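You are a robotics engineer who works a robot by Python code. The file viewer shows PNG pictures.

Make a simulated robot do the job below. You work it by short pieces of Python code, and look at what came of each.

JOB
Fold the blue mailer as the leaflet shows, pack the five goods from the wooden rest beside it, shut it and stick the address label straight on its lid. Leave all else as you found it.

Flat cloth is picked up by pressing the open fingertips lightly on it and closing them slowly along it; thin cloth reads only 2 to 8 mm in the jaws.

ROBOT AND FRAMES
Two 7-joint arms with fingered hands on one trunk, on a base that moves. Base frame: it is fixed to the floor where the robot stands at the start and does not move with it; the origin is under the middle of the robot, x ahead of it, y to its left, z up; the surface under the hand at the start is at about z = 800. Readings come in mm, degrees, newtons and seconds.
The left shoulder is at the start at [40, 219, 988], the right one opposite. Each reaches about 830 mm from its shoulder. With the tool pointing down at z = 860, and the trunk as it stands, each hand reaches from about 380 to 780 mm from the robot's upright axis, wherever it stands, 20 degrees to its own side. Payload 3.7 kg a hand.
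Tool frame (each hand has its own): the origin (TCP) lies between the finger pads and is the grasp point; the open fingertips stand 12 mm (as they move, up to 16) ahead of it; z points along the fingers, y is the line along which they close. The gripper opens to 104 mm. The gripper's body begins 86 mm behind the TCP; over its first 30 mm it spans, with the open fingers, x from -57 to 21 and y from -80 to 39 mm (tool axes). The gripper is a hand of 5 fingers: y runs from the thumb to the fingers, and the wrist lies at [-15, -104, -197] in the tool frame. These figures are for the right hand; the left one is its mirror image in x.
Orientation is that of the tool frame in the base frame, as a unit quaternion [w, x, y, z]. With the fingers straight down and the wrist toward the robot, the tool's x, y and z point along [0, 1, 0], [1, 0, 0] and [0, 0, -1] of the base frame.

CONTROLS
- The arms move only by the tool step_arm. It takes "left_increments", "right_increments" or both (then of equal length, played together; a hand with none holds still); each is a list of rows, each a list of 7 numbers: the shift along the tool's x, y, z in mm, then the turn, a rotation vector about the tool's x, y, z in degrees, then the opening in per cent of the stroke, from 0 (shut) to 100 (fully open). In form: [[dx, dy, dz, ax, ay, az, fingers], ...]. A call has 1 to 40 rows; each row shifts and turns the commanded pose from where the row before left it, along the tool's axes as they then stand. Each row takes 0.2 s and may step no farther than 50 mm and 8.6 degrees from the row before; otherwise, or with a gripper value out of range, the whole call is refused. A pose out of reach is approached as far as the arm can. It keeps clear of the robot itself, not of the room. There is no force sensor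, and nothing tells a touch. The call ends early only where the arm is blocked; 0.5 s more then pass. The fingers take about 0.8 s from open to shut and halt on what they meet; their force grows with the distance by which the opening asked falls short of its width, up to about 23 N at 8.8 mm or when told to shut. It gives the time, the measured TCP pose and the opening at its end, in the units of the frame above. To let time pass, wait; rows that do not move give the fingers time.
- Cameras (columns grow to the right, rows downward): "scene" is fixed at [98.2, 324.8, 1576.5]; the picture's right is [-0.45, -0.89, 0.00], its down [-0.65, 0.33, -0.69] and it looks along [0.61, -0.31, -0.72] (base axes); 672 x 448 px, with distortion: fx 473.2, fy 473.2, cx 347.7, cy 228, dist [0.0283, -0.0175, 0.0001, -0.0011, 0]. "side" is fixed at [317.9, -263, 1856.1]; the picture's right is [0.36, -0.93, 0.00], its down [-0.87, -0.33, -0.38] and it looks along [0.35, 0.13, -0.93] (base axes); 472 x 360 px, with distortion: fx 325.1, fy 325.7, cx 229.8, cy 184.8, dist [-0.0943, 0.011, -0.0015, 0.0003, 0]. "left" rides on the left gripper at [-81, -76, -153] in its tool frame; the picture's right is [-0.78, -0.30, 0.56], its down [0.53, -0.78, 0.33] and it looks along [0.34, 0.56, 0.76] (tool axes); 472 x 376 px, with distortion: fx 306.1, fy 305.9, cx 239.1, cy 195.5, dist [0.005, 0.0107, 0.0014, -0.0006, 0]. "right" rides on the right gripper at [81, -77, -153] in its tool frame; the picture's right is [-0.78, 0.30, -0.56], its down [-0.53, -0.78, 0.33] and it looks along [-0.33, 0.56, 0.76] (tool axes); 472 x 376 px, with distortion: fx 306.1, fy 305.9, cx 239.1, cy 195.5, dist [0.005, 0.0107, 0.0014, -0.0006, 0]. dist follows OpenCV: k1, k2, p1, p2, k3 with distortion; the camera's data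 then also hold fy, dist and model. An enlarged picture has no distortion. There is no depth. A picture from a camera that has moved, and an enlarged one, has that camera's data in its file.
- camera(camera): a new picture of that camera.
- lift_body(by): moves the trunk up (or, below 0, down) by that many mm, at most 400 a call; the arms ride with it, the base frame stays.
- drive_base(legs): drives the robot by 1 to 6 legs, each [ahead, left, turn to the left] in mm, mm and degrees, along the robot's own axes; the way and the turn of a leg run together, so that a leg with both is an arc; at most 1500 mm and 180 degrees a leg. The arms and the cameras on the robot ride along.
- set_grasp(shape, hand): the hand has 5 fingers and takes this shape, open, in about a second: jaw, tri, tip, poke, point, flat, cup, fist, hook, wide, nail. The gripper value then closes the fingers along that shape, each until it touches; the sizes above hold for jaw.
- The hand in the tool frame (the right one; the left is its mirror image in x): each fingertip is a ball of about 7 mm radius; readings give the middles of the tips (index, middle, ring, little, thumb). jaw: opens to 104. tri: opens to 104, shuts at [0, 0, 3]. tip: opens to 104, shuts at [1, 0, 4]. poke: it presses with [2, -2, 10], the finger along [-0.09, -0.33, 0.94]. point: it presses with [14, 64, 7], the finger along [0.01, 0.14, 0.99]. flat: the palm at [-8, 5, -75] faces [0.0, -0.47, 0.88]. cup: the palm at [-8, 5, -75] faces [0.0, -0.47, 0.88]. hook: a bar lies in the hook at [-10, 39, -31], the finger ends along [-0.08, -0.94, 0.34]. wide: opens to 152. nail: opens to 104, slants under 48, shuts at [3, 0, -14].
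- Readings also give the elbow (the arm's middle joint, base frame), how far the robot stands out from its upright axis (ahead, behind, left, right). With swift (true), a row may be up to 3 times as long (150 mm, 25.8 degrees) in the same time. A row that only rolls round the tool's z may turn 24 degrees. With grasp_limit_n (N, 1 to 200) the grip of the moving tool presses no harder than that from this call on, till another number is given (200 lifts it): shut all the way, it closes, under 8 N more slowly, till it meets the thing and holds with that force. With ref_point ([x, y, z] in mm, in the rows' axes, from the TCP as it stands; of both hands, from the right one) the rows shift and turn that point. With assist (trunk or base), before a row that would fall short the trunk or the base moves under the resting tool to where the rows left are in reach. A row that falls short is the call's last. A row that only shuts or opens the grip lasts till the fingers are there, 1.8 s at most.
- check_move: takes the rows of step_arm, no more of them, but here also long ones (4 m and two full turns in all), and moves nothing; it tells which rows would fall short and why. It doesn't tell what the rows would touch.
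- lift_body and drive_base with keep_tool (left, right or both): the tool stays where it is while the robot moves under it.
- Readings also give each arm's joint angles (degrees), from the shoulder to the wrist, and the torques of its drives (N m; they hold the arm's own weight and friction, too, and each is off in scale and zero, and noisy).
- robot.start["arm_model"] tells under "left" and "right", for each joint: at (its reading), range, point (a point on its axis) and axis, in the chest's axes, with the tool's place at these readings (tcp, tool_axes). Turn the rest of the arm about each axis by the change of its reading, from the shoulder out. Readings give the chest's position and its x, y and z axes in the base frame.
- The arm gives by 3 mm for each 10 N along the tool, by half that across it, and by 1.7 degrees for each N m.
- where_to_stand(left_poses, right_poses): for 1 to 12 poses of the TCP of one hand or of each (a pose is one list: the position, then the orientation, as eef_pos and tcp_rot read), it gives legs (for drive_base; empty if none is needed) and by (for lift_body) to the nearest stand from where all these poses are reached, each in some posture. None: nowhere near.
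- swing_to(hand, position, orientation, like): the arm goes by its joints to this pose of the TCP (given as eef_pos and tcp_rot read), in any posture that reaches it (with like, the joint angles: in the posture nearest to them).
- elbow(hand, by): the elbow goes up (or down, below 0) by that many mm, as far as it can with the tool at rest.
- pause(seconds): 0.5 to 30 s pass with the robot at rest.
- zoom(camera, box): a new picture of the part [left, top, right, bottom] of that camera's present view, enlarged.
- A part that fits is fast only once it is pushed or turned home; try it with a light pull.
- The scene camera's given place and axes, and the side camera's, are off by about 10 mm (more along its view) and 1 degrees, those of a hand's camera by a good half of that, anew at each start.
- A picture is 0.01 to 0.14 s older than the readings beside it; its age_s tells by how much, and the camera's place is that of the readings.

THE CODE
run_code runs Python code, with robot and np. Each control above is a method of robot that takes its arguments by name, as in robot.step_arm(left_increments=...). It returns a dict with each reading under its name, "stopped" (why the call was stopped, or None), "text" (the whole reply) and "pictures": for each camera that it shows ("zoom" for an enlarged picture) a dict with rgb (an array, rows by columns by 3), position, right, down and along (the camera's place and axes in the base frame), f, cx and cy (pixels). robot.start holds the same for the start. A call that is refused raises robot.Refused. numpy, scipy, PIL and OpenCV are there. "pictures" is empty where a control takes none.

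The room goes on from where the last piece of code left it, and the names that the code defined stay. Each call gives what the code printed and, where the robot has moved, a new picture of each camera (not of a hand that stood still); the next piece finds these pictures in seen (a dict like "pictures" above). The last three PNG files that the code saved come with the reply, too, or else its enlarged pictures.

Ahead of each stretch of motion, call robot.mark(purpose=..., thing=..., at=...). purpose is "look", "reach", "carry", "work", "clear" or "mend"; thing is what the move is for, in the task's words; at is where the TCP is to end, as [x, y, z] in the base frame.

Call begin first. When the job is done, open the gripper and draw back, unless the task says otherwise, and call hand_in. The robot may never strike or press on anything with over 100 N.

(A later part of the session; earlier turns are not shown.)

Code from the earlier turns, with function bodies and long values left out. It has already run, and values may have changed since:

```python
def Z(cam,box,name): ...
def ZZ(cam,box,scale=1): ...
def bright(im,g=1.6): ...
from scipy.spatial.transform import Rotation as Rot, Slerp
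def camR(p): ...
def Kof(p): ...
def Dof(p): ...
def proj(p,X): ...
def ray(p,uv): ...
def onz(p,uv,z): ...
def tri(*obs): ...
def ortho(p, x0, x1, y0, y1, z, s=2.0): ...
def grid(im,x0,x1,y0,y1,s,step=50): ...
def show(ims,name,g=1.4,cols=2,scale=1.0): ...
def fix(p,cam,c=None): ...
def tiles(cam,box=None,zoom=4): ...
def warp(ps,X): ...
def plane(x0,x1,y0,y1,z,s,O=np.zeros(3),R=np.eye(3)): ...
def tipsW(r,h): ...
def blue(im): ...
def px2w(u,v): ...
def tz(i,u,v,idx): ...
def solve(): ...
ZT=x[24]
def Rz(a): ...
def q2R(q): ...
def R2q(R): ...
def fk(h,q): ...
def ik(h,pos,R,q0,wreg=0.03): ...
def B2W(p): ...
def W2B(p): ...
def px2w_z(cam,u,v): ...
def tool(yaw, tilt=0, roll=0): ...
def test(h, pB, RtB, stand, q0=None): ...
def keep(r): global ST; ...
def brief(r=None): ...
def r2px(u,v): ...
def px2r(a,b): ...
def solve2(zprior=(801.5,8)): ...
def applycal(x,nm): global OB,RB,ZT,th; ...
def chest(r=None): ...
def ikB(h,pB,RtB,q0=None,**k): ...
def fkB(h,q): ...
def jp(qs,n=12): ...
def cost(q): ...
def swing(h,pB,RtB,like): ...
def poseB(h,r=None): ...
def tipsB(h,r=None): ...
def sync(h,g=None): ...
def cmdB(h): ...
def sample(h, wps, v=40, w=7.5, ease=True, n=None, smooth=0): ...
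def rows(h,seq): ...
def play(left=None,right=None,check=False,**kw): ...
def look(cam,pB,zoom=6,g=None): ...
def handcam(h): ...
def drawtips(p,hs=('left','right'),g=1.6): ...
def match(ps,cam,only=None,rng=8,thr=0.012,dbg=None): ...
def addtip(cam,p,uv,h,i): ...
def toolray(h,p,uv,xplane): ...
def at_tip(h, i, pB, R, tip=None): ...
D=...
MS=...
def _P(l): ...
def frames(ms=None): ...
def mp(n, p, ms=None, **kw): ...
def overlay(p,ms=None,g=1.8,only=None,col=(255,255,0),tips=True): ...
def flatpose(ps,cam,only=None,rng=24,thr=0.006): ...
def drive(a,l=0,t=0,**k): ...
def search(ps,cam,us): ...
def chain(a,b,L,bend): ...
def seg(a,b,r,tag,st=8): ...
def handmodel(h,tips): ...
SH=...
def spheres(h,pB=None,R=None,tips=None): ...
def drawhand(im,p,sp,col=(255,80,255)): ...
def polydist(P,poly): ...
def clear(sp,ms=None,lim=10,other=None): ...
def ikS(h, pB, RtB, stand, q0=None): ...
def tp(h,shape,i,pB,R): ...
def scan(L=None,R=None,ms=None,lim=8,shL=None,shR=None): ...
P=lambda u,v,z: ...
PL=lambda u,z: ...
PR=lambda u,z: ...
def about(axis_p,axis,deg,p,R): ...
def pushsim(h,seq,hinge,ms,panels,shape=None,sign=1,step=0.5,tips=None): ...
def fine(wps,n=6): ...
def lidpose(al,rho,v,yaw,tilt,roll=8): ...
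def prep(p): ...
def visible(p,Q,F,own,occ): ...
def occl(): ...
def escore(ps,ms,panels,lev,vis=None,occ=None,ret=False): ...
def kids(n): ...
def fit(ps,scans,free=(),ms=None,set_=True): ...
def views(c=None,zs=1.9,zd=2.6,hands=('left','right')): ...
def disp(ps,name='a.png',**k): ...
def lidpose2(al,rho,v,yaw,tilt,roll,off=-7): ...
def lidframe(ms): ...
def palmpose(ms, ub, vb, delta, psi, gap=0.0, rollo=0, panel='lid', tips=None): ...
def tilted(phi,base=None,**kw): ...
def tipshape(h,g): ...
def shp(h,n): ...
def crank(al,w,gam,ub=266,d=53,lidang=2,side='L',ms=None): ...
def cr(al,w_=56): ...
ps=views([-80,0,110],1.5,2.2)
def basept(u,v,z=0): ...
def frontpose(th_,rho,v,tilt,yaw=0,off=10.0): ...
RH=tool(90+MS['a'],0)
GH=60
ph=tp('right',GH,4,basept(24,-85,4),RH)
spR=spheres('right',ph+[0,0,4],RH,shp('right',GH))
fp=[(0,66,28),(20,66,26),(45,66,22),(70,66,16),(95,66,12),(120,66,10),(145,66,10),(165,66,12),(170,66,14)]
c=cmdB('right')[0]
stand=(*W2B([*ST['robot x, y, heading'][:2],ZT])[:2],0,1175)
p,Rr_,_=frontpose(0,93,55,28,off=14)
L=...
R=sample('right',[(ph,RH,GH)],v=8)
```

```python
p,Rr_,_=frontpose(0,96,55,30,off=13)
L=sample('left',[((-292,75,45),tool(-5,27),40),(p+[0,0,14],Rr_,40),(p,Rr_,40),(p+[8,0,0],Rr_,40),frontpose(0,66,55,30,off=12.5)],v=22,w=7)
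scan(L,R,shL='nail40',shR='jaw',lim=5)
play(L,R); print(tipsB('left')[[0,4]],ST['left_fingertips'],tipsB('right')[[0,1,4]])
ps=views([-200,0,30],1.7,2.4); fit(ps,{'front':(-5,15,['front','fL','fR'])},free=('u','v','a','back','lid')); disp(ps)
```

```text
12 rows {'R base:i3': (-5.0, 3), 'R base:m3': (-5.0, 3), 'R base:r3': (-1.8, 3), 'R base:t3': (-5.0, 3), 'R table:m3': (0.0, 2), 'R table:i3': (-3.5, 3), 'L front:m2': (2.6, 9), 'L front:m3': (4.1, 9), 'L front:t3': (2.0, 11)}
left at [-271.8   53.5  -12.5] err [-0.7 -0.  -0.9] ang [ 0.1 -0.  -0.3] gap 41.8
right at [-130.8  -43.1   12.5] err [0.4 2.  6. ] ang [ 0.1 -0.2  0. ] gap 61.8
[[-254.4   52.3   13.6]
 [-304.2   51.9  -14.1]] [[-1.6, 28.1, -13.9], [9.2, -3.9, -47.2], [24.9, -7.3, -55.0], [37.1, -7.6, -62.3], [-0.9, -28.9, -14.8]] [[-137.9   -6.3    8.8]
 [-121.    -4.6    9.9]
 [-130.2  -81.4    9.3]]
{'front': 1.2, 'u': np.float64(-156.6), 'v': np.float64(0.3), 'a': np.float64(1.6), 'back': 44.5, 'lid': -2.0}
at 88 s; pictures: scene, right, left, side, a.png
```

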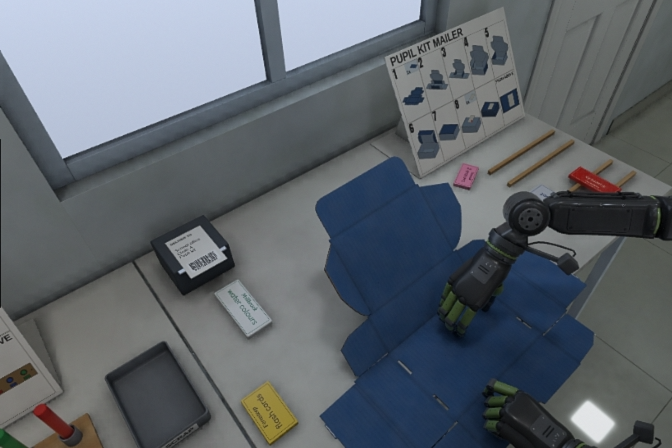

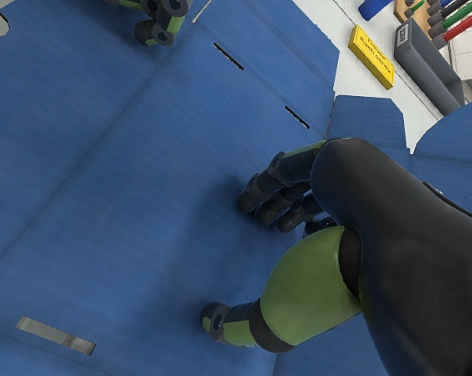

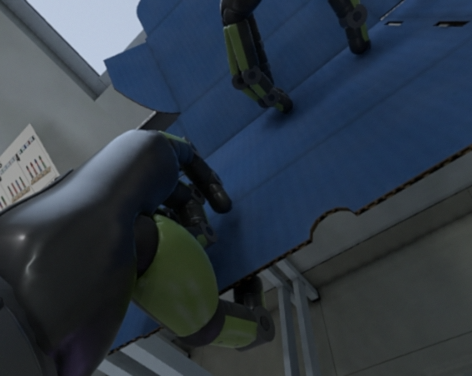

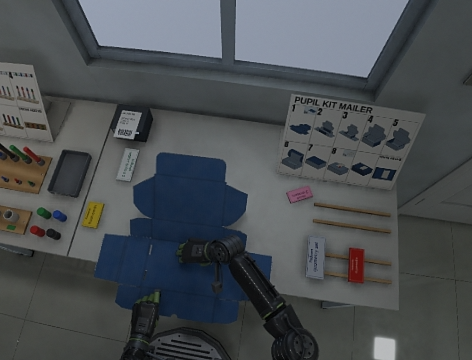

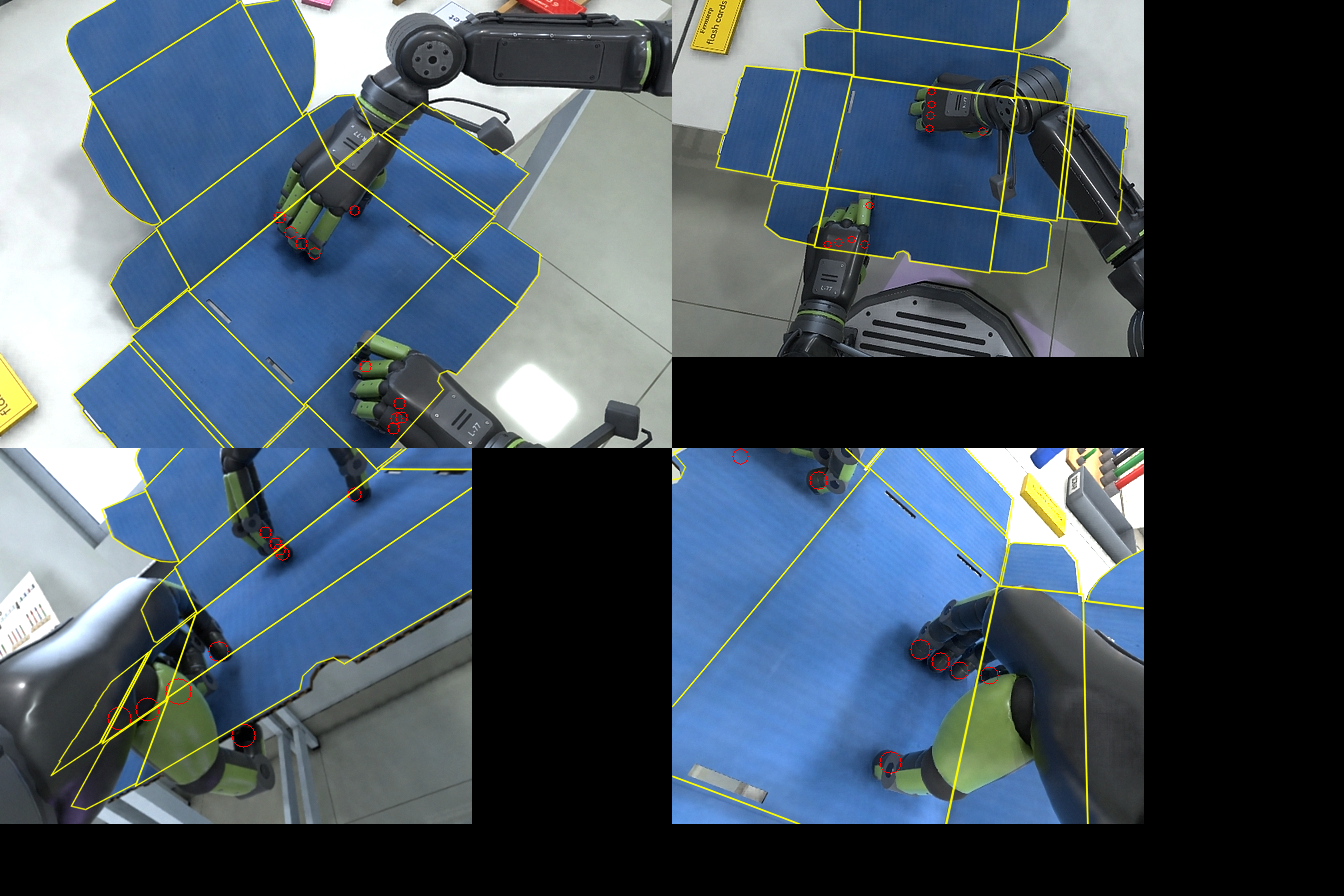

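```python
robot.mark(purpose='work',thing='blue mailer, front wall (fold up and crease)',at=B2W(frontpose(168,62,55,13)[0]).tolist())
w=[frontpose(a_,r_,55,t_) for a_,r_,t_ in((8,65,30),(20,64,28),(35,63,25),(50,63,22),(70,62,18),(90,62,14))]
play(sample('left',w,v=12,w=5,smooth=1),None); print(tipsB('left')[[0,4]],ST['left_fingertips'],tipsB('right')[[0,1,4]]); brief()
ps=views([-200,0,30],1.7,2.4); fit(ps,{'front':(60,110,['front','fL','fR'])},free=('u','v','a','back','lid')); disp(ps)
```

```text
left at [-215.4   55.7   49.9] err [-0.1  1.1 -3.3] ang [ 0.  -0.2 -0.1] gap 42.0
[[-191.6   54.7   70.3]
 [-246.1   52.5   57.8]] [[-1.6, 28.1, -13.9], [9.2, -3.9, -47.2], [24.9, -7.3, -55.0], [37.1, -7.6, -62.3], [-2.4, -27.9, -15.2]] [[-135.6   -5.6    8.6]
 [-118.9   -4.4    8.2]
 [-127.3  -80.7    8.8]]
left B [-215.4   55.7   49.9] gap 42.0 nail q [12.0, 12.0, -46.0, 126.0, -21.0, -90.0, 45.0] tq [9.22, -3.57, 0.56, 4.83, -0.53, 0.91, 0.25]
right B [-128.9  -42.8   12.1] gap 61.7 jaw q [60.0, 26.0, -72.0, 75.0, 93.0, -63.0, -55.0] tq [12.28, -0.44, 2.25, 2.49, 0.12, -0.56, 0.02]
t 90.7 base [-70.5, -159.6, 11.2] chest [-64.9, -156.9, 1175.6]
{'front': 77.2, 'u': np.float64(-147.1), 'v': np.float64(-0.5), 'a': np.float64(-1.9), 'back': 44.0, 'lid': -1.2}
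at 91 s; pictures: scene, left, side, a.png
```

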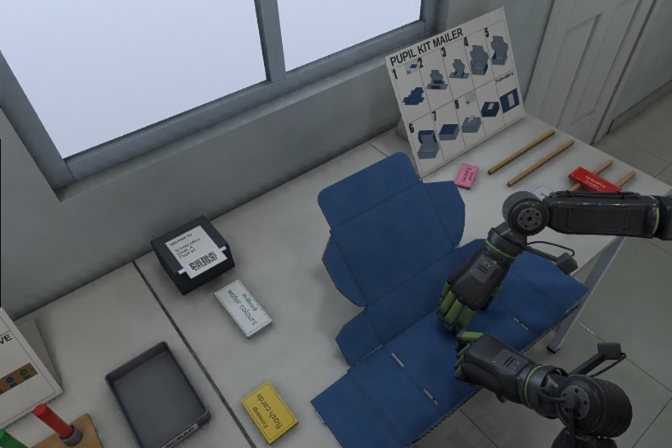

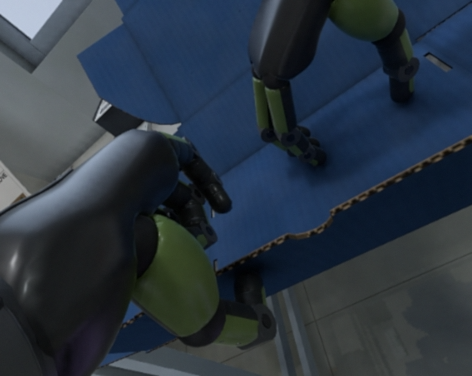

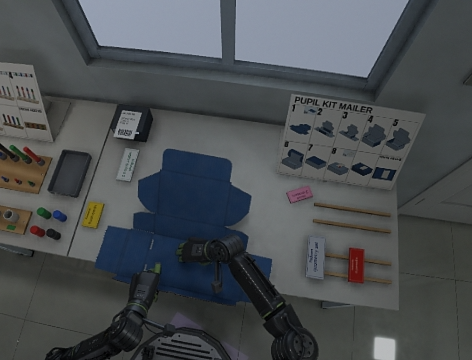

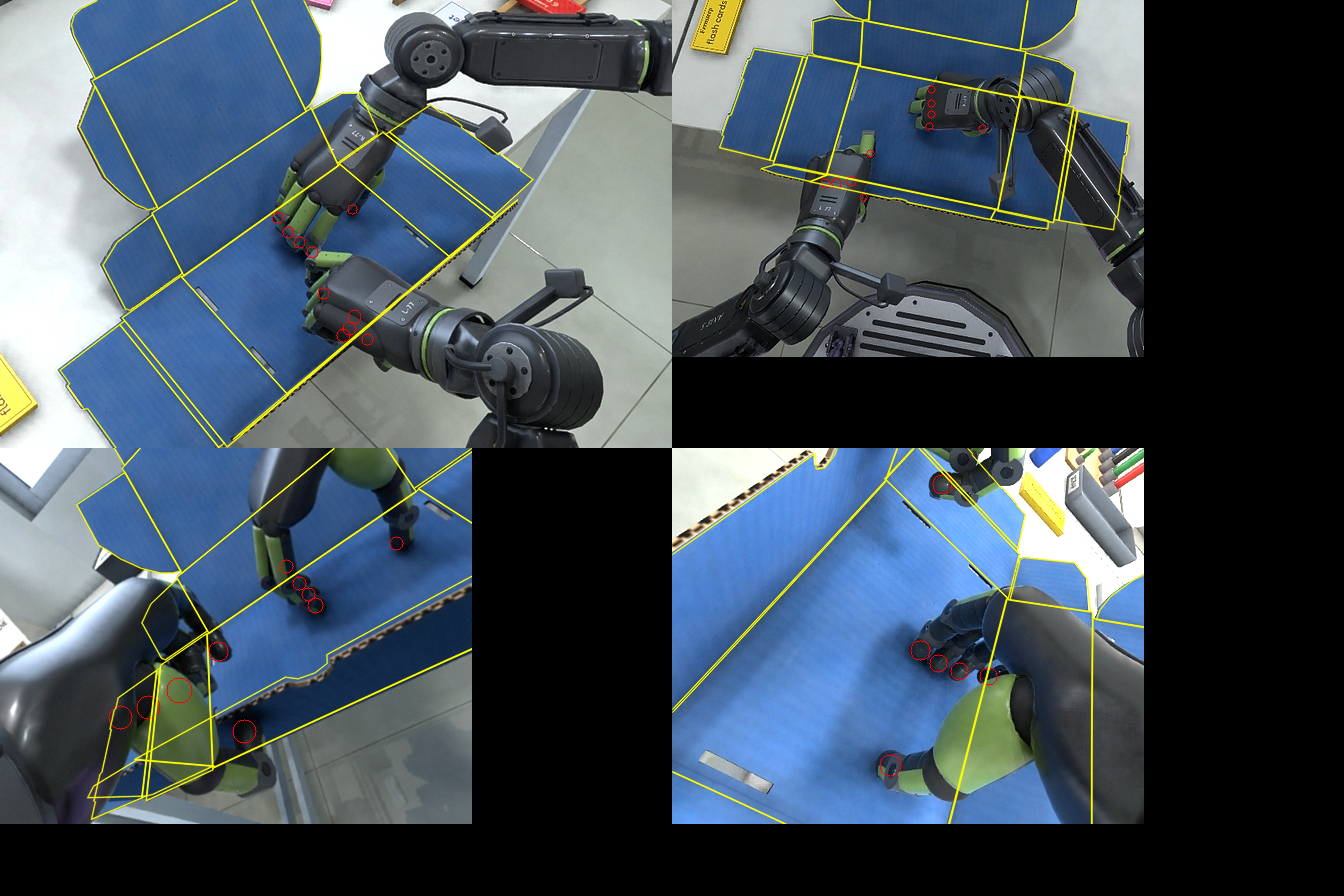

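```python
c=cmdB('right')[0]; sync('left')
def frontpose(th_,rho,v,tilt,yaw=0,off=10.0):
    X=mp('front',(-D['bu']-rho,v,-off),front=th_); R=tool(yaw,tilt); return (X-R@np.array([-2,-28,-15.2]),R,40)
print(((tipsB('left')[4]-frames()['front'][1])@frames()['front'][0]))
R=sample('right',[(c+[12,0,0],),(c+[13,0,-4],)],v=6)
w=[frontpose(a_,r_,55,t_) for a_,r_,t_ in((84,64,13),(98,67,12),(114,68,10),(130,68,10))]
L=[tuple(cmdB('left'))]*3+sample('left',w,v=11,w=5,smooth=1)
play(L,R); print(tipsB('left')[[0,4]],ST['left_fingertips'],tipsB('right')[[0,1,4]]); brief()
ps=views([-170,0,30],2,2.8); fit(ps,{'u':(-150,-120,['base','iL','iR','oL','oR','lid','back']),'a':(-9,2,['base','iL','iR','oL','oR','lid','back']),'front':(95,140,['front','fL','fR'])},free=('v','back','lid')); disp(ps)
```

```text
[-140.9   49.6   -8.9]
left at [-157.   56.   50.] err [ 0.5 -2.   2.8] ang [-0.3  0.   0.1] gap 42.0
right at [-114.5  -41.6   12.2] err [3.7 3.4 9.7] ang [ 0.2 -0.2 -0.1] gap 61.4
[[-131.7   54.5   68.6]
 [-187.5   51.6   59.6]] [[-1.6, 28.1, -13.9], [9.2, -3.9, -47.2], [24.9, -7.3, -55.0], [37.1, -7.6, -62.3], [-4.3, -28.4, -14.7]] [[-121.1   -4.4    8.8]
 [-104.5   -3.2    9.7]
 [-115.1  -81.1    8.8]]
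left B [-157.   56.   50.] gap 42.0 nail q [23.0, 12.0, -43.0, 115.0, -8.0, -89.0, 44.0] tq [9.64, -0.94, 1.54, 2.9, -0.66, 0.48, 0.21]
right B [-114.5  -41.6   12.2] gap 61.4 jaw q [61.0, 24.0, -71.0, 70.0, 94.0, -64.0, -58.0] tq [10.74, -0.12, 0.23, 1.5, -0.75, -0.51, -0.33]
t 93.2 base [-70.5, -159.6, 11.2] chest [-66.4, -157.5, 1175.9]
{'u': -132.0, 'a': -6.0, 'front': 113.2, 'v': np.float64(1.8), 'back': 43.0, 'lid': -2.2}
at 93 s; pictures: scene, right, left, side, a.png
```

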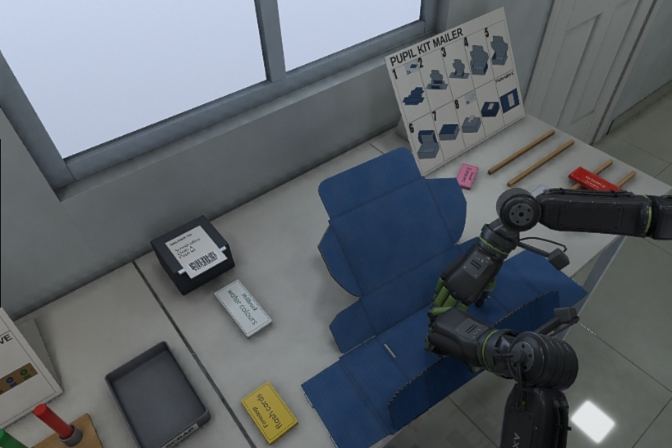

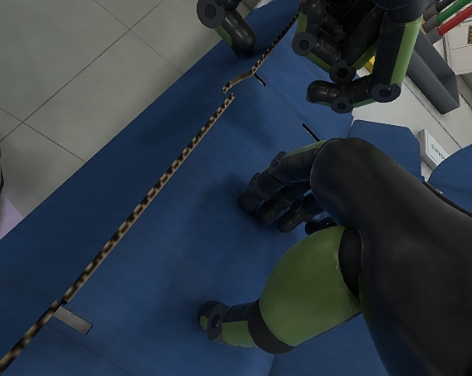

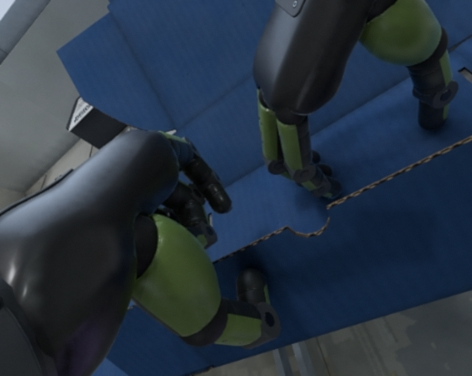

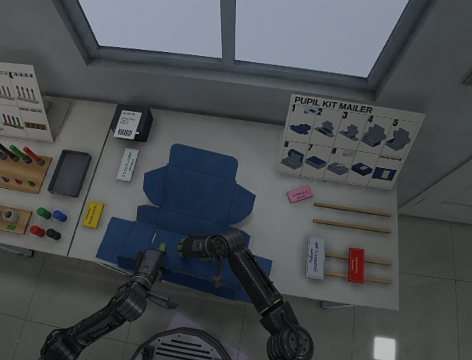

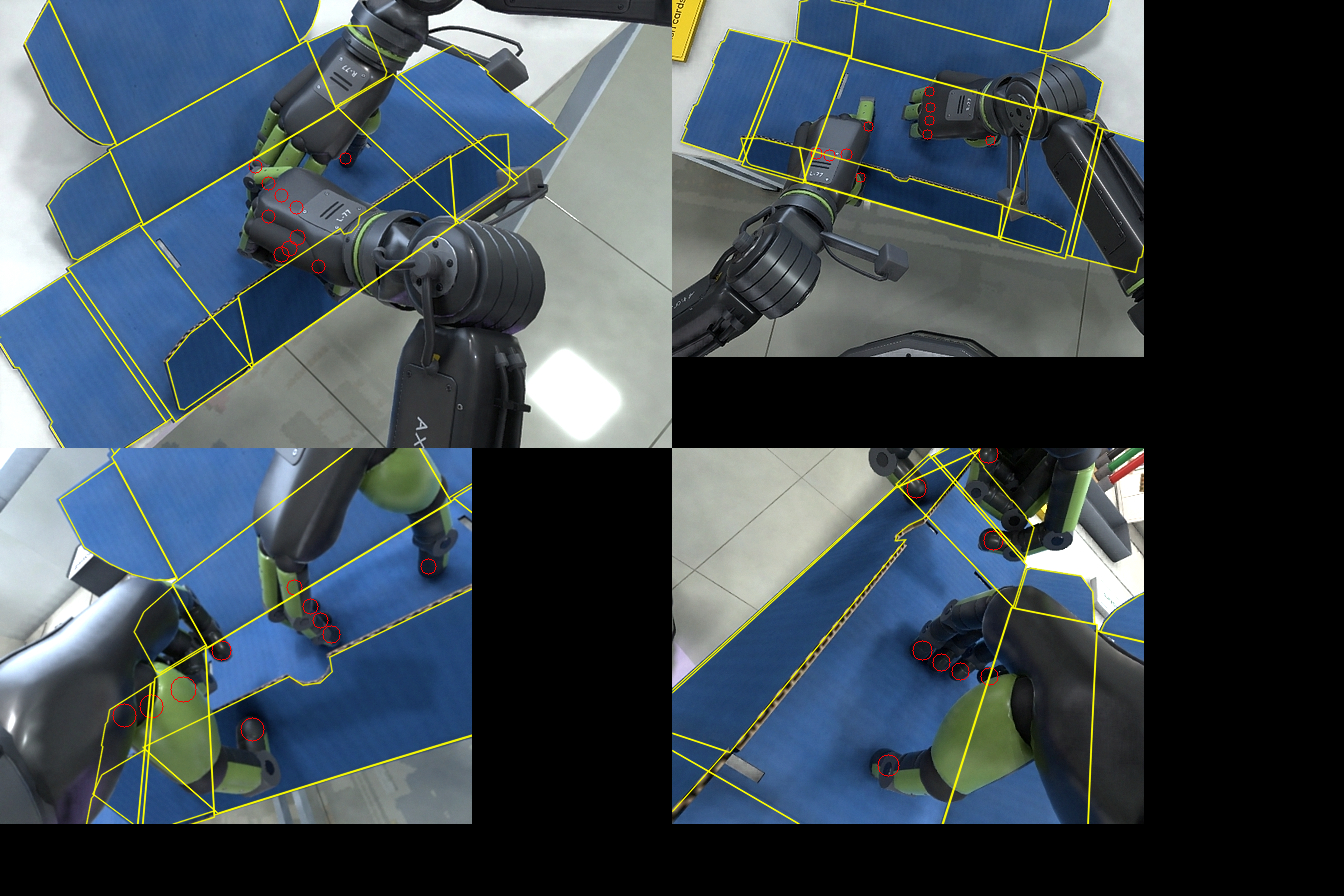

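```python
sync('left'); print(((tipsB('left')[4]-frames()['front'][1])@frames()['front'][0]))
w=[frontpose(a_,r_,49,t_,off=9) for a_,r_,t_ in((126,60,10),(140,60,10),(153,60,11),(165,60,13))]
for p,Rr_,g in w: print(clear(spheres('left',p,Rr_),{**MS,'front':165},0,spheres('right')))
print({a:b for a,b in clear(spheres('right'),{**MS,'front':165},10).items() if a[0]=='f'})
play(sample('left',w,v=10,w=5,smooth=1),None); print(tipsB('left')[[0,4]],ST['left_fingertips'],tipsB('right')[[0,1,4]]); brief()
BASEP=['base','iL','iR','oL','oR','lid','back']
ps=views([-150,0,30],2,2.8); fit(ps,{'u':(-138,-115,BASEP),'a':(-10,-2,BASEP),'front':(135,178,['front','fL','fR'])},free=('v','back','lid')); disp(ps)
```

```text
[-141.9   43.8   -7.4]
{}
{}
{}
{'front:t3': -2.0}
{'front:i2': 5.1, 'front:i3': 6.6}
left at [-124.1   56.3   29.9] err [-4.8  1.4 15.7] ang [-0.1  0.  -0.2] gap 41.8
[[ -99.9   54.6   49.8]
 [-154.6   54.3   38.6]] [[-1.6, 28.1, -13.9], [9.2, -3.9, -47.2], [24.9, -7.3, -55.0], [37.1, -7.6, -62.3], [-2.1, -27.7, -15.3]] [[-123.    -4.8    8.4]
 [-106.4   -3.5    9.4]
 [-111.8  -81.4    8.6]]
left B [-124.1   56.3   29.9] gap 41.8 nail q [24.0, 12.0, -43.0, 106.0, -9.0, -79.0, 45.0] tq [4.68, 2.94, -0.05, -5.23, 0.06, -0.36, 0.07]
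right B [-116.3  -42.    11.8] gap 61.8 jaw q [61.0, 24.0, -71.0, 69.0, 94.0, -64.0, -59.0] tq [11.14, -1.28, 0.98, 2.83, 0.01, -0.91, -0.01]
t 95.3 base [-70.7, -159.6, 11.2] chest [-71.7, -158.2, 1176.2]
{'u': -123.1, 'a': -9.3, 'front': 145.5, 'v': np.float64(3.9), 'back': 43.0, 'lid': -1.0}
at 95 s; pictures: scene, left, side, a.png
```

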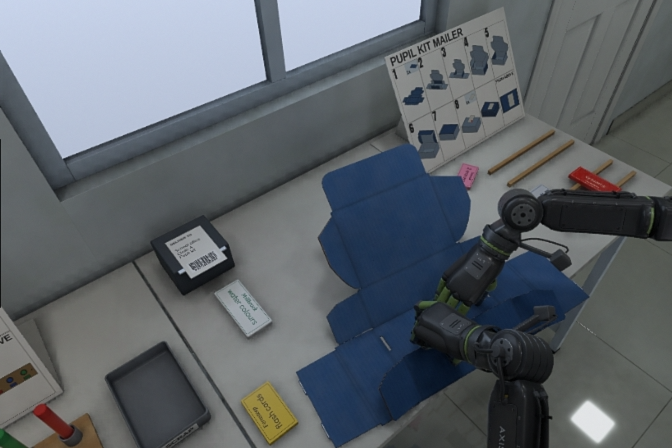

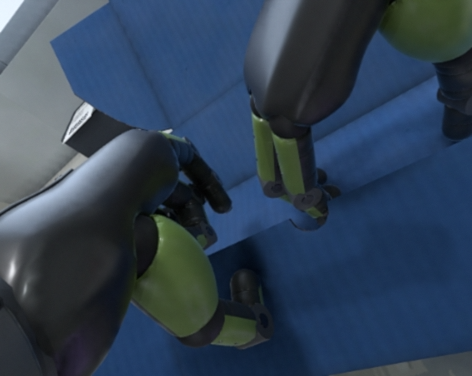

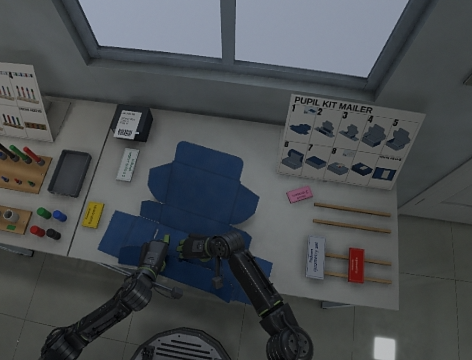

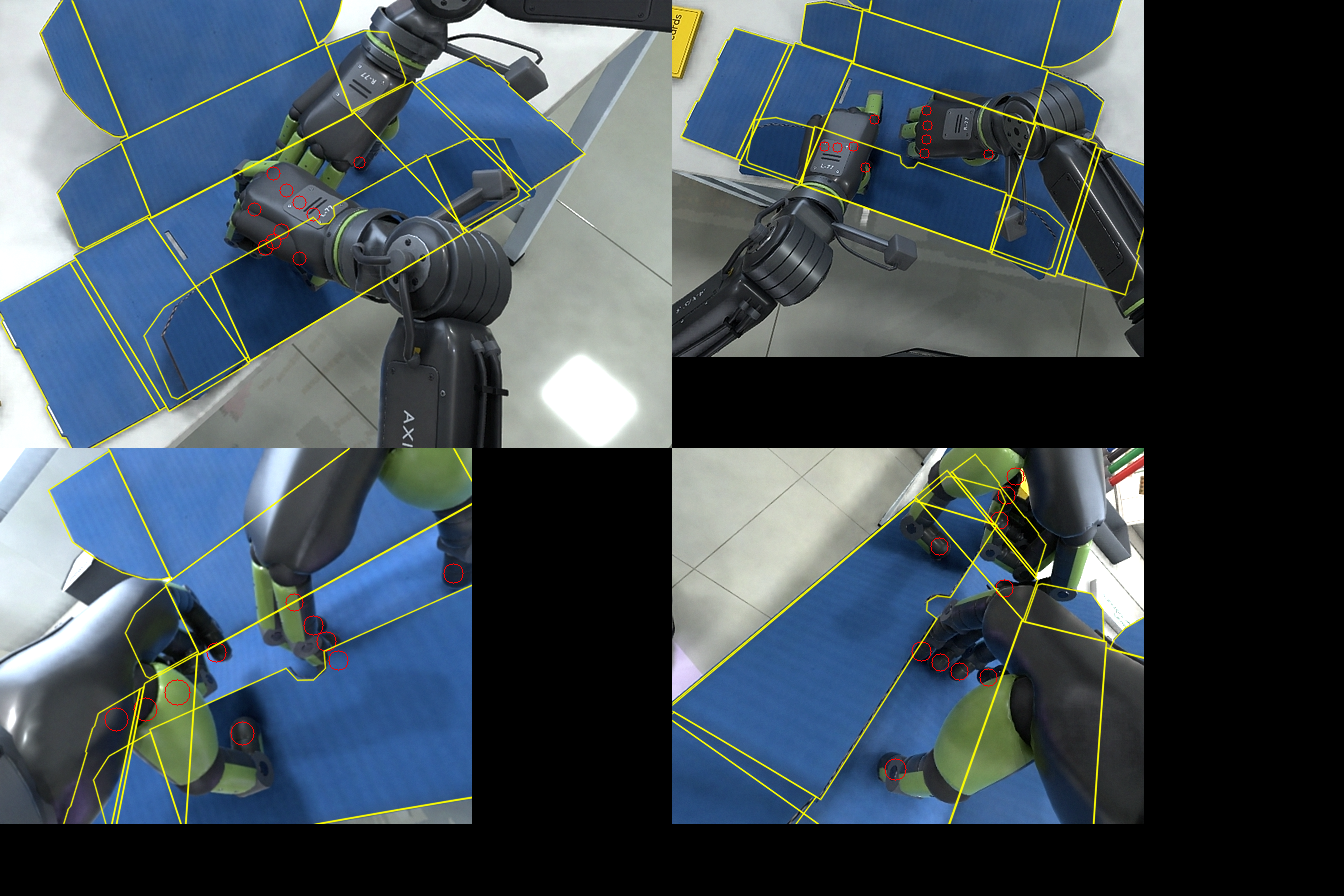

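```python
tr=tipsB('right')
qs=[look('right',tr[0]+[-5,0,25],3),look('left',tr[0]+[-5,0,25],3.5),look('scene',mp('fL',(-115,160,0)),6),look('scene',mp('fR',(-115,-160,0)),6)]
fit(ps+qs,{'front':(135,165,['front']),'fL':(-50,50),'fR':(-50,50)},free=('u','v','a','rx','ry','z'))
show([overlay(q,g=2.6) for q in qs],'a.png',g=1)
print({a:b for a,b in clear(spheres('right'),None,10).items() if a[0]=='f'}, clear(spheres('left'),None,10))
```

```text
{'front': 146.0, 'fL': -24.8, 'fR': -22.2, 'u': -123.1, 'v': np.float64(3.1), 'a': -9.4, 'rx': -0.5, 'ry': -0.2, 'z': 0.0}
{'front:i1': 3.1, 'front:i2': 4.1} {'front:m2': 6.1, 'front:m3': 7.7, 'front:r1': 8.1, 'front:r2': 8.6, 'front:t3': 1.0}
at 95 s; pictures: a.png
```

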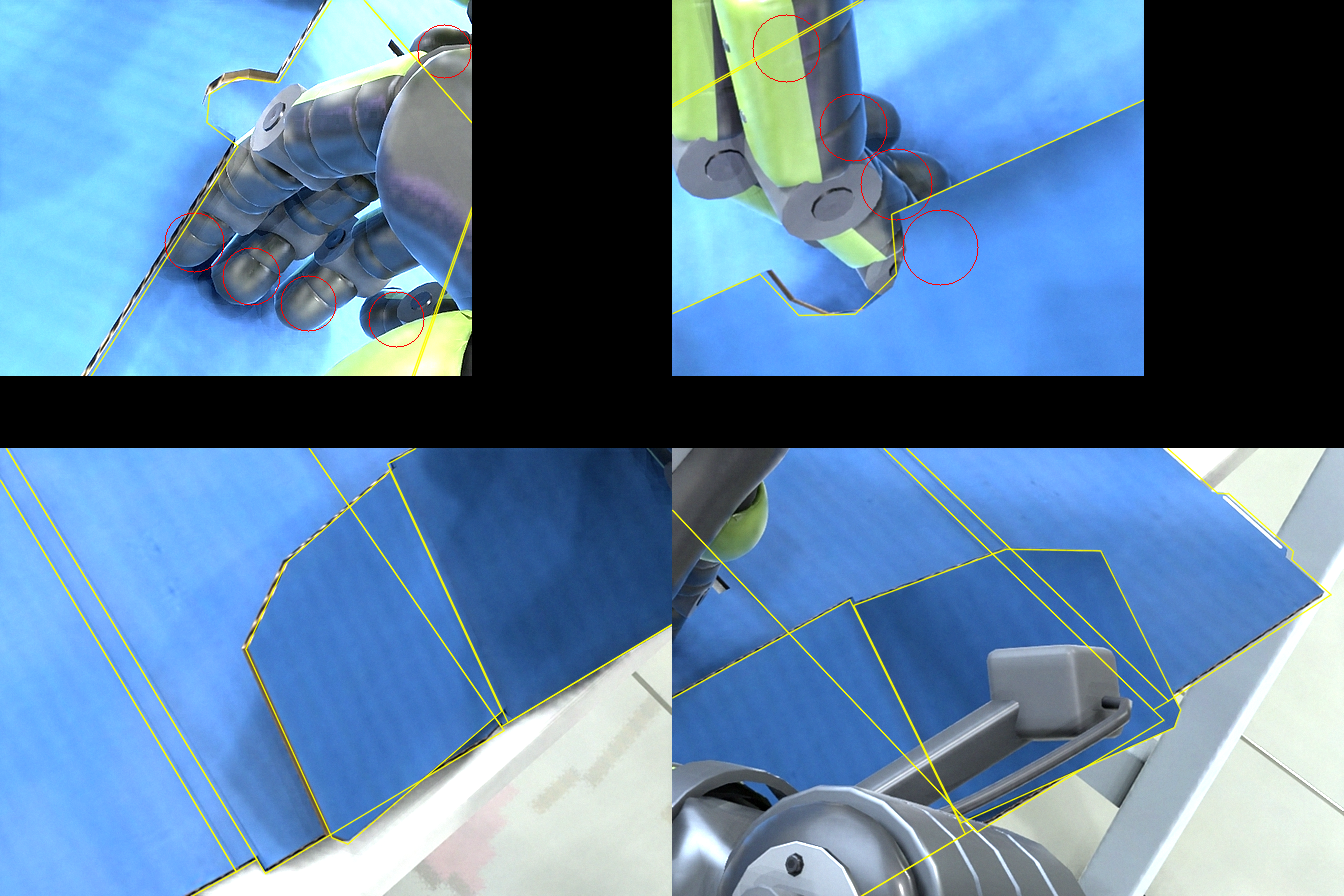

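```python
robot.mark(purpose='clear',thing='blue mailer, front wall',at=B2W(frontpose(60,62,49,20)[0]).tolist())
MS.update(rx=0,ry=0,z=0)
w=[frontpose(a_,r_,49,t_,off=9) for a_,r_,t_ in((140,58,11),(120,60,11),(100,62,12),(80,62,16),(62,62,20))]
play(sample('left',w,v=15,w=5,smooth=1),sample('right',[(cmdB('right')[0]+[0,0,4],)],n=4)); print(tipsB('left')[[0,4]]); brief()
MS.update(fL=0,fR=0)
ps=views([-150,0,30],2,2.8); fit(ps,{'front':(50,110,['front','fL','fR'])},free=('u','v','a','fL','fR','back','lid')); disp(ps)
print(((tipsB('left')[4]-frames()['front'][1])@frames()['front'][0]))
```

```text
left at [-197.9   72.7   44.6] err [-0.5  0.3 -0.8] ang [ 0.2  0.2 -0.2] gap 42.1
right at [-116.4  -42.1   12.4] err [1.8 3.  5.9] ang [ 0.2 -0.2  0.2] gap 61.8
[[-176.2   71.    67.2]
 [-230.6   71.2   48.6]]
left B [-197.9   72.7   44.6] gap 42.1 nail q [12.0, 19.0, -47.0, 125.0, -21.0, -82.0, 50.0] tq [7.64, -1.05, 1.22, 4.06, -0.33, 0.2, 0.16]
right B [-116.4  -42.1   12.4] gap 61.8 jaw q [61.0, 24.0, -71.0, 70.0, 94.0, -64.0, -58.0] tq [13.1, -0.89, 2.25, 2.36, -0.4, -0.41, 0.02]
t 97.4 base [-70.6, -159.6, 11.2] chest [-65.0, -157.5, 1174.2]
{'front': 71.0, 'u': -122.8, 'v': np.float64(4.3), 'a': -9.3, 'fL': -6.5, 'fR': -4.5, 'back': 43.8, 'lid': -1.5}
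[-138.1   48.5  -20.8]
at 97 s; pictures: scene, left, side, a.png
```

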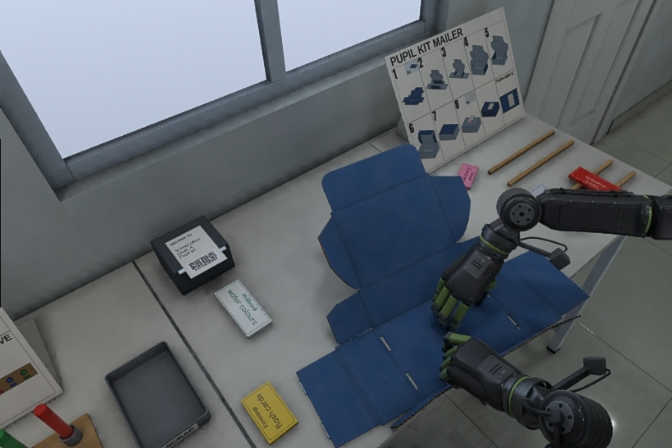

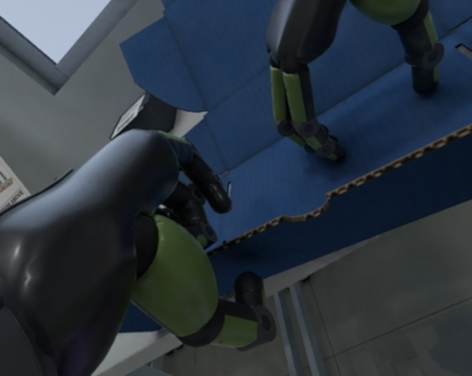

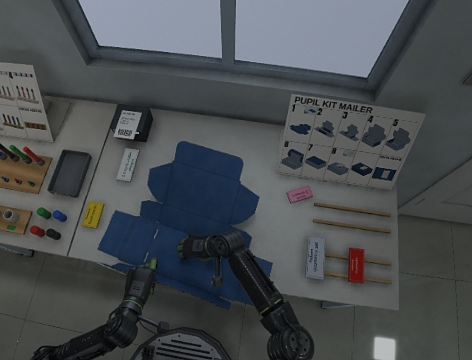

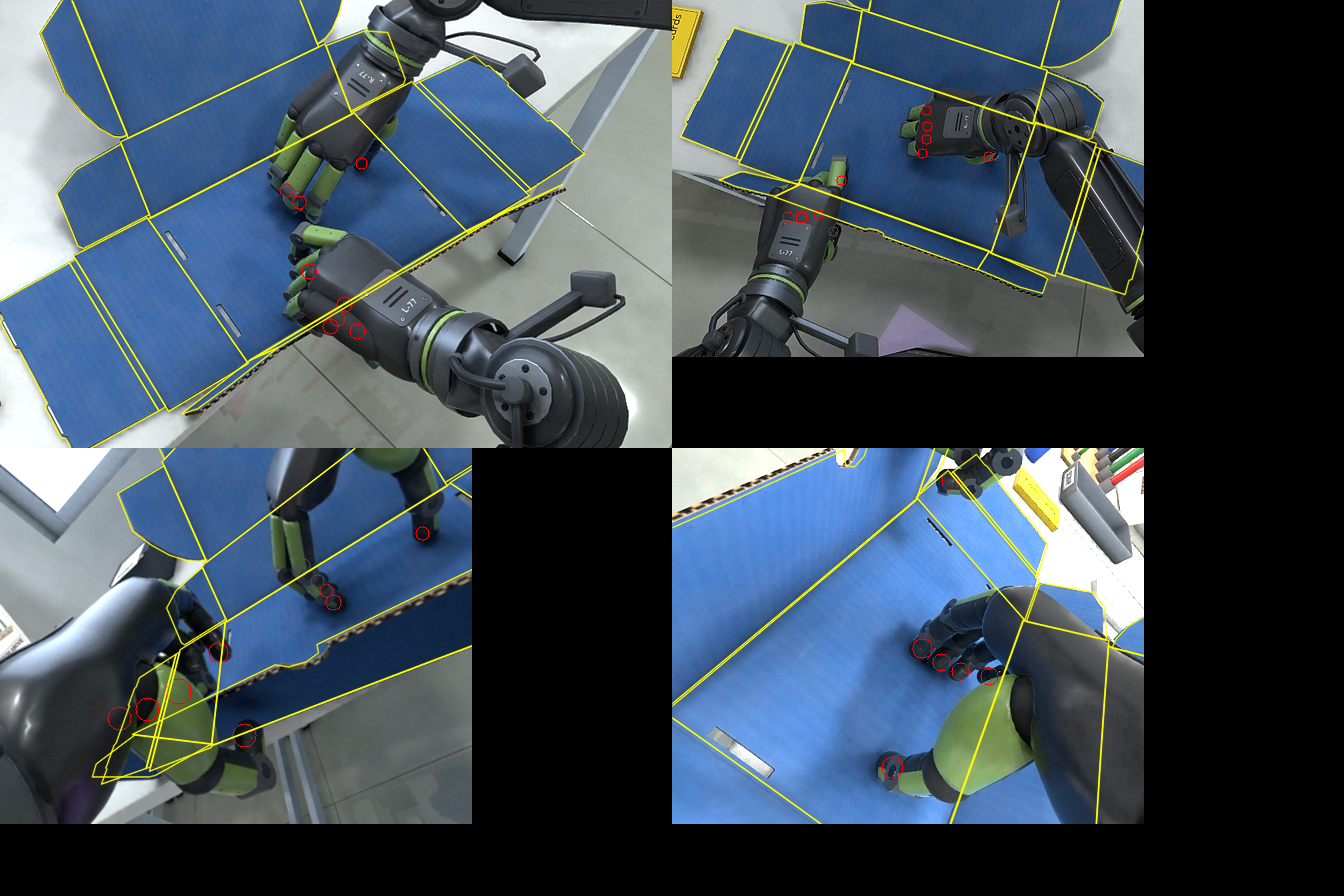

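```python
print(clear(spheres('left'),None,6))
c=cmdB('left')[0]
RH=tool(90+MS['a'],1,0)@Rot.from_euler('y',-28,degrees=True).as_matrix(); print(RH@[-15,-104,-197])
GH=60; ph=tp('right',GH,0,basept(-36,10,8.5),RH); spR=spheres('right',ph,RH,shp('right',GH)); print(ph+shp('right',GH)@RH.T)
for bk,ld in((120,0),(130,0),(140,-8),(143,-15)): print(bk,{a:b for a,b in clear(spR,{**MS,'back':bk,'lid':ld},8).items() if a[:4] not in('base','tabl')})
print(ikS('right',ph,RH,(-540,3,0,1175)))
L=sample('left',[(c+[0,0,30],),(c+[30,60,75],tool(-30,22)),((-110,240,110),tool(-75,30))],v=35,smooth=1); scan(L,None,shL='nail40')
```

```text
{'front:m2': -4.9, 'front:m3': -3.4, 'front:r2': -6.6, 'front:r3': -1.2, 'front:l1': 5.6, 'front:l2': 2.1}
[-95.6 -92.8 179.1]
[[-156.7   20.     8.5]
 [-141.7   17.5   16.6]
 [-128.5   16.2   27.3]
 [-123.1   13.8   49.1]
 [-164.4  -56.    11.4]]
120 {}
130 {'lid:l1': -0.7, 'lid:palm': -7.6, 'lid:ring': -7.9, 'lid:wrist': -7.6, 'tuck:ring': -10.2, 'tuck:wrist': -24.1, 'wR:ring': -5.1, 'wR:wrist': -2.7}
140 {'lid:r1': 2.5, 'lid:l1': -10.0, 'lid:l2': -6.4, 'lid:l3': 3.4, 'lid:palm': -16.3, 'lid:ring': -26.6, 'lid:wrist': -10.9, 'lid:boom': 3.8, 'tuck:ring': -25.5, 'tuck:wrist': -30.1, 'tuck:boom': -0.9, 'wR:palm': 6.8, 'wR:ring': -20.3, 'wR:wrist': -5.5}
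143 {'lid:r1': 3.5, 'lid:l1': -10.0, 'lid:l2': -6.8, 'lid:l3': 1.3, 'lid:palm': -20.0, 'lid:ring': -20.2, 'lid:wrist': -9.5, 'tuck:ring': -19.4, 'tuck:wrist': -28.8, 'tuck:boom': 6.2, 'wR:palm': 6.6, 'wR:ring': -15.6, 'wR:wrist': -4.2}
(array([ 38.,  37., -73., 124.,  24., -57.,  -7.]), 0.0)
12 rows {'L front:t3': (2.0, 0)}
at 97 s; pictures: none, as the robot has not moved
```

```python
RH=tool(90+MS['a'],3.2,0)@Rot.from_euler('y',-28,degrees=True).as_matrix(); ph=tp('right',GH,0,basept(-36,10,8.5),RH)
robot.mark(purpose='reach',thing='blue mailer, back wall (to crease it deeper)',at=B2W([0,120,70]).tolist())
c=cmdB('right')[0]
R=[tuple(cmdB('right'))]*3+sample('right',[(c+[0,0,18],),(ph+[0,0,14],RH,GH)],v=14,w=6,smooth=1)
L=sample('left',[(cmdB('left')[0]+[0,0,30],),(cmdB('left')[0]+[20,60,70],tool(-30,22)),((-150,250,105),tool(-75,30))],v=35,smooth=1)
scan(L,R,shL='nail40',shR='jaw'); play(L,R)
drive(92,keep_tool='right'); keep(robot.set_grasp(shape='point',hand='left')); sync('left',100); sync('right',GH)
stand=(*W2B([*ST['robot x, y, heading'][:2],ZT])[:2],0,1175); brief(); print(ST['left_fingertips'])
ps=views([-100,0,50],1.7,2.4); fit(ps,{'front':(55,90,['front','fL','fR'])},free=('u','v','a','fL','fR','back','lid','wL')); disp(ps)
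```

```text
12 rows {'L front:t3': (2.4, 0), 'R base:i3': (-5.0, 0), 'R base:m2': (6.1, 0), 'R base:m3': (-5.0, 0), 'R base:r3': (-1.8, 0), 'R base:t3': (-5.0, 0), 'R table:i3': (-3.5, 0)}
left at [-150.2  250.8  105. ] err [-0.2  0.8  0. ] ang [ 0.2  0.2 -0. ] gap 42.1
right at [-159.1  -16.7   26.5] err [ 0.2  1.6 -0.3] ang [ 0.1  0.2 -0.2] gap 62.1
base B [-541.4    5.4    0. ] -0.463422385857891
left B [-59.3 249.6 104.2] gap 0.3 point q [31.0, 55.0, -30.0, 84.0, 124.0, -67.0, -76.0] tq [10.45, 8.61, 4.71, 2.08, 1.17, -0.09, 0.15]
right B [-159.2  -17.1   28.3] gap 62.1 jaw q [41.0, 39.0, -74.0, 126.0, 24.0, -56.0, -4.0] tq [11.05, -0.28, 4.81, 5.42, -0.44, 0.49, 0.08]
t 105.0 base [20.1, -138.4, 11.1] chest [23.2, -138.5, 1174.8]
[[-14.2, 66.6, -1.4], [9.2, -8.2, -52.3], [24.9, -10.5, -59.8], [36.1, -9.5, -61.2], [-18.9, 33.3, -26.9]]
{'front': 71.0, 'u': -123.1, 'v': np.float64(5.8), 'a': -9.3, 'fL': -6.8, 'fR': -3.8, 'back': 42.0, 'lid': 0.2, 'wL': 44.2}
at 105 s; pictures: scene, right, left, side, a.png
```

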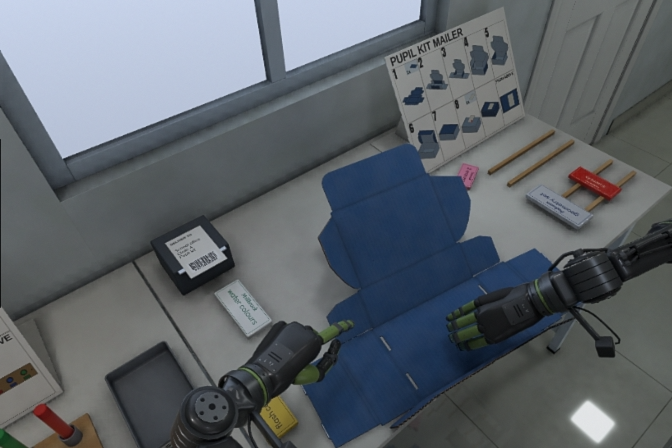

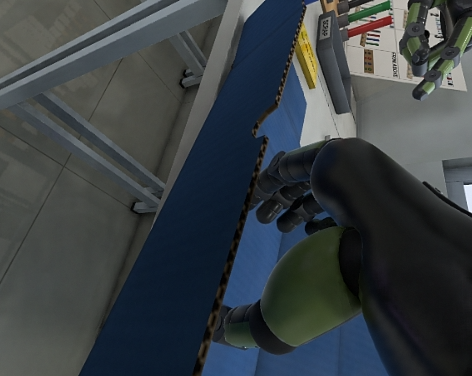

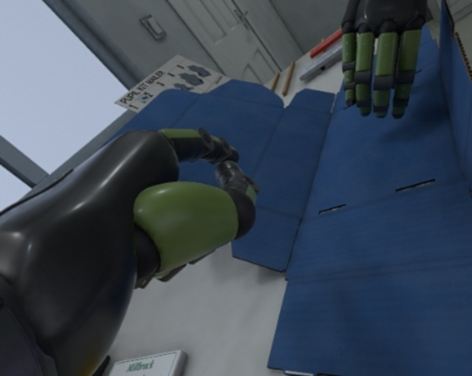

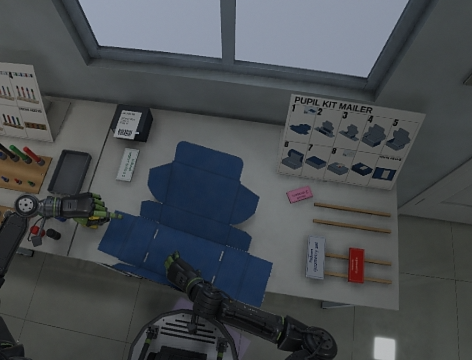

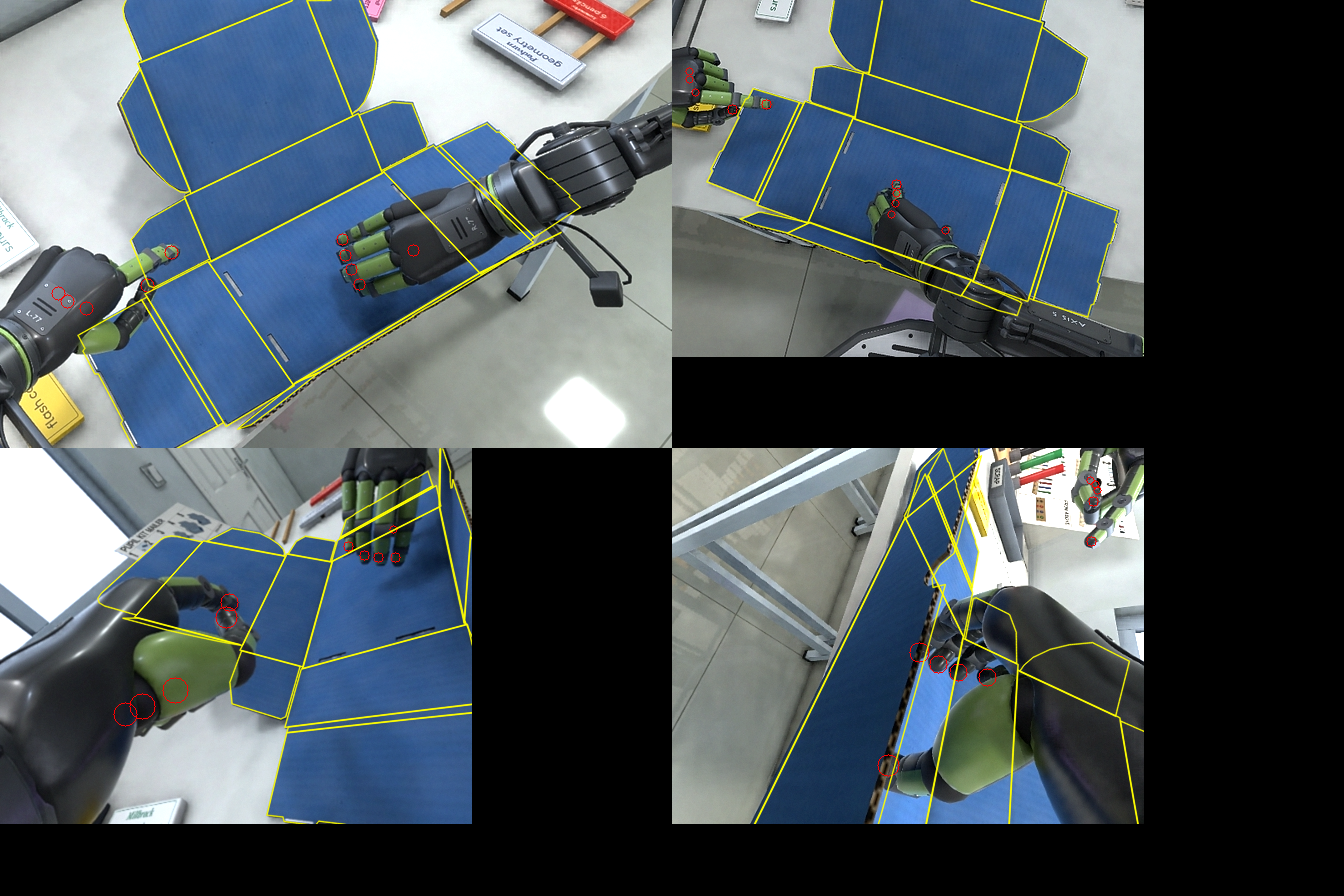

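```python
SH['point']=np.array(ST['left_fingertips'])*[-1,1,1]; PT=shp('left','point')
def pushpose(bk,ld,ub,vb,yaw,tilt,roll,gap=0):
    m={**MS,'back':bk,'lid':ld}; X=mp('lid',(ub,vb,-8.5-gap),m); R=tool(yaw+MS['a'],tilt,roll); return X-R@PT[0],R,m
import itertools
for bk in(42,60,80,100,120,140):
    res=[]
    for ub,yaw,tilt,roll in itertools.product((172,185),(-80,-95,-110),(25,35,45),(-30,-10,10,30)):
        p,Rr_,m=pushpose(bk,0,ub,92,yaw,tilt,roll); c=clear(spheres('left',p,Rr_,PT),m,15)
        o=min([b for a,b in c.items() if a[-2:] not in('i3',)] or [15]); i3=min([b for a,b in c.items() if a[-2:]=='i3'] or [15])
        res.append((min(o,i3+8),ub,yaw,tilt,roll,p,Rr_))
    res.sort(key=lambda r:-r[0]); out=[]
    for r in res[:14]:
        q,e=ikS('left',r[5],r[6],stand,np.array(ST['left_joint angles'])); out.append((r[:5],e,int(q[3]),int(q[6])))
    print(bk,[o for o in out if o[1]<1][:7],len([o for o in out if o[1]>=1]))
```

```text
42 [((-1.9, 172, -80, 25, 30), 0.0, 68, -101), ((-5.1, 172, -95, 25, 30), 0.0, 41, -120), ((-6.7, 172, -80, 25, 10), 0.0, 41, -98), ((-6.8, 185, -80, 25, 30), 0.0, 67, -100), ((-7.2, 172, -80, 35, 30), 0.0, 60, -112), ((-7.2, 185, -80, 35, 30), 0.0, 58, -111), ((-7.7, 185, -95, 25, 30), 0.0, 37, -120)] 7
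60 [] 14
80 [] 14
100 [] 14
120 [((7.5, 172, -80, 25, -30), 0.0, 25, -83), ((7.5, 172, -80, 25, -10), 0.0, 64, -78), ((7.5, 172, -95, 25, -10), 0.0, 38, -94), ((7.5, 185, -80, 25, -30), 0.0, 35, -78), ((7.5, 185, -80, 25, -10), 0.0, 67, -75), ((7.5, 185, -95, 25, -10), 0.0, 44, -90), ((7.5, 185, -95, 35, -10), 0.0, 29, -100)] 7
140 [((7.5, 172, -95, 25, -10), 0.0, 48, -91), ((7.5, 172, -95, 25, 10), 0.0, 73, -94), ((7.5, 172, -110, 25, 10), 0.0, 53, -107), ((7.5, 185, -80, 25, -10), 0.0, 74, -76), ((7.5, 185, -95, 25, -10), 0.0, 54, -88), ((7.5, 185, -95, 25, 10), 0.0, 77, -92), ((7.5, 185, -110, 25, -10), 0.0, 25, -108)] 6
at 105 s; pictures: none, as the robot has not moved
```

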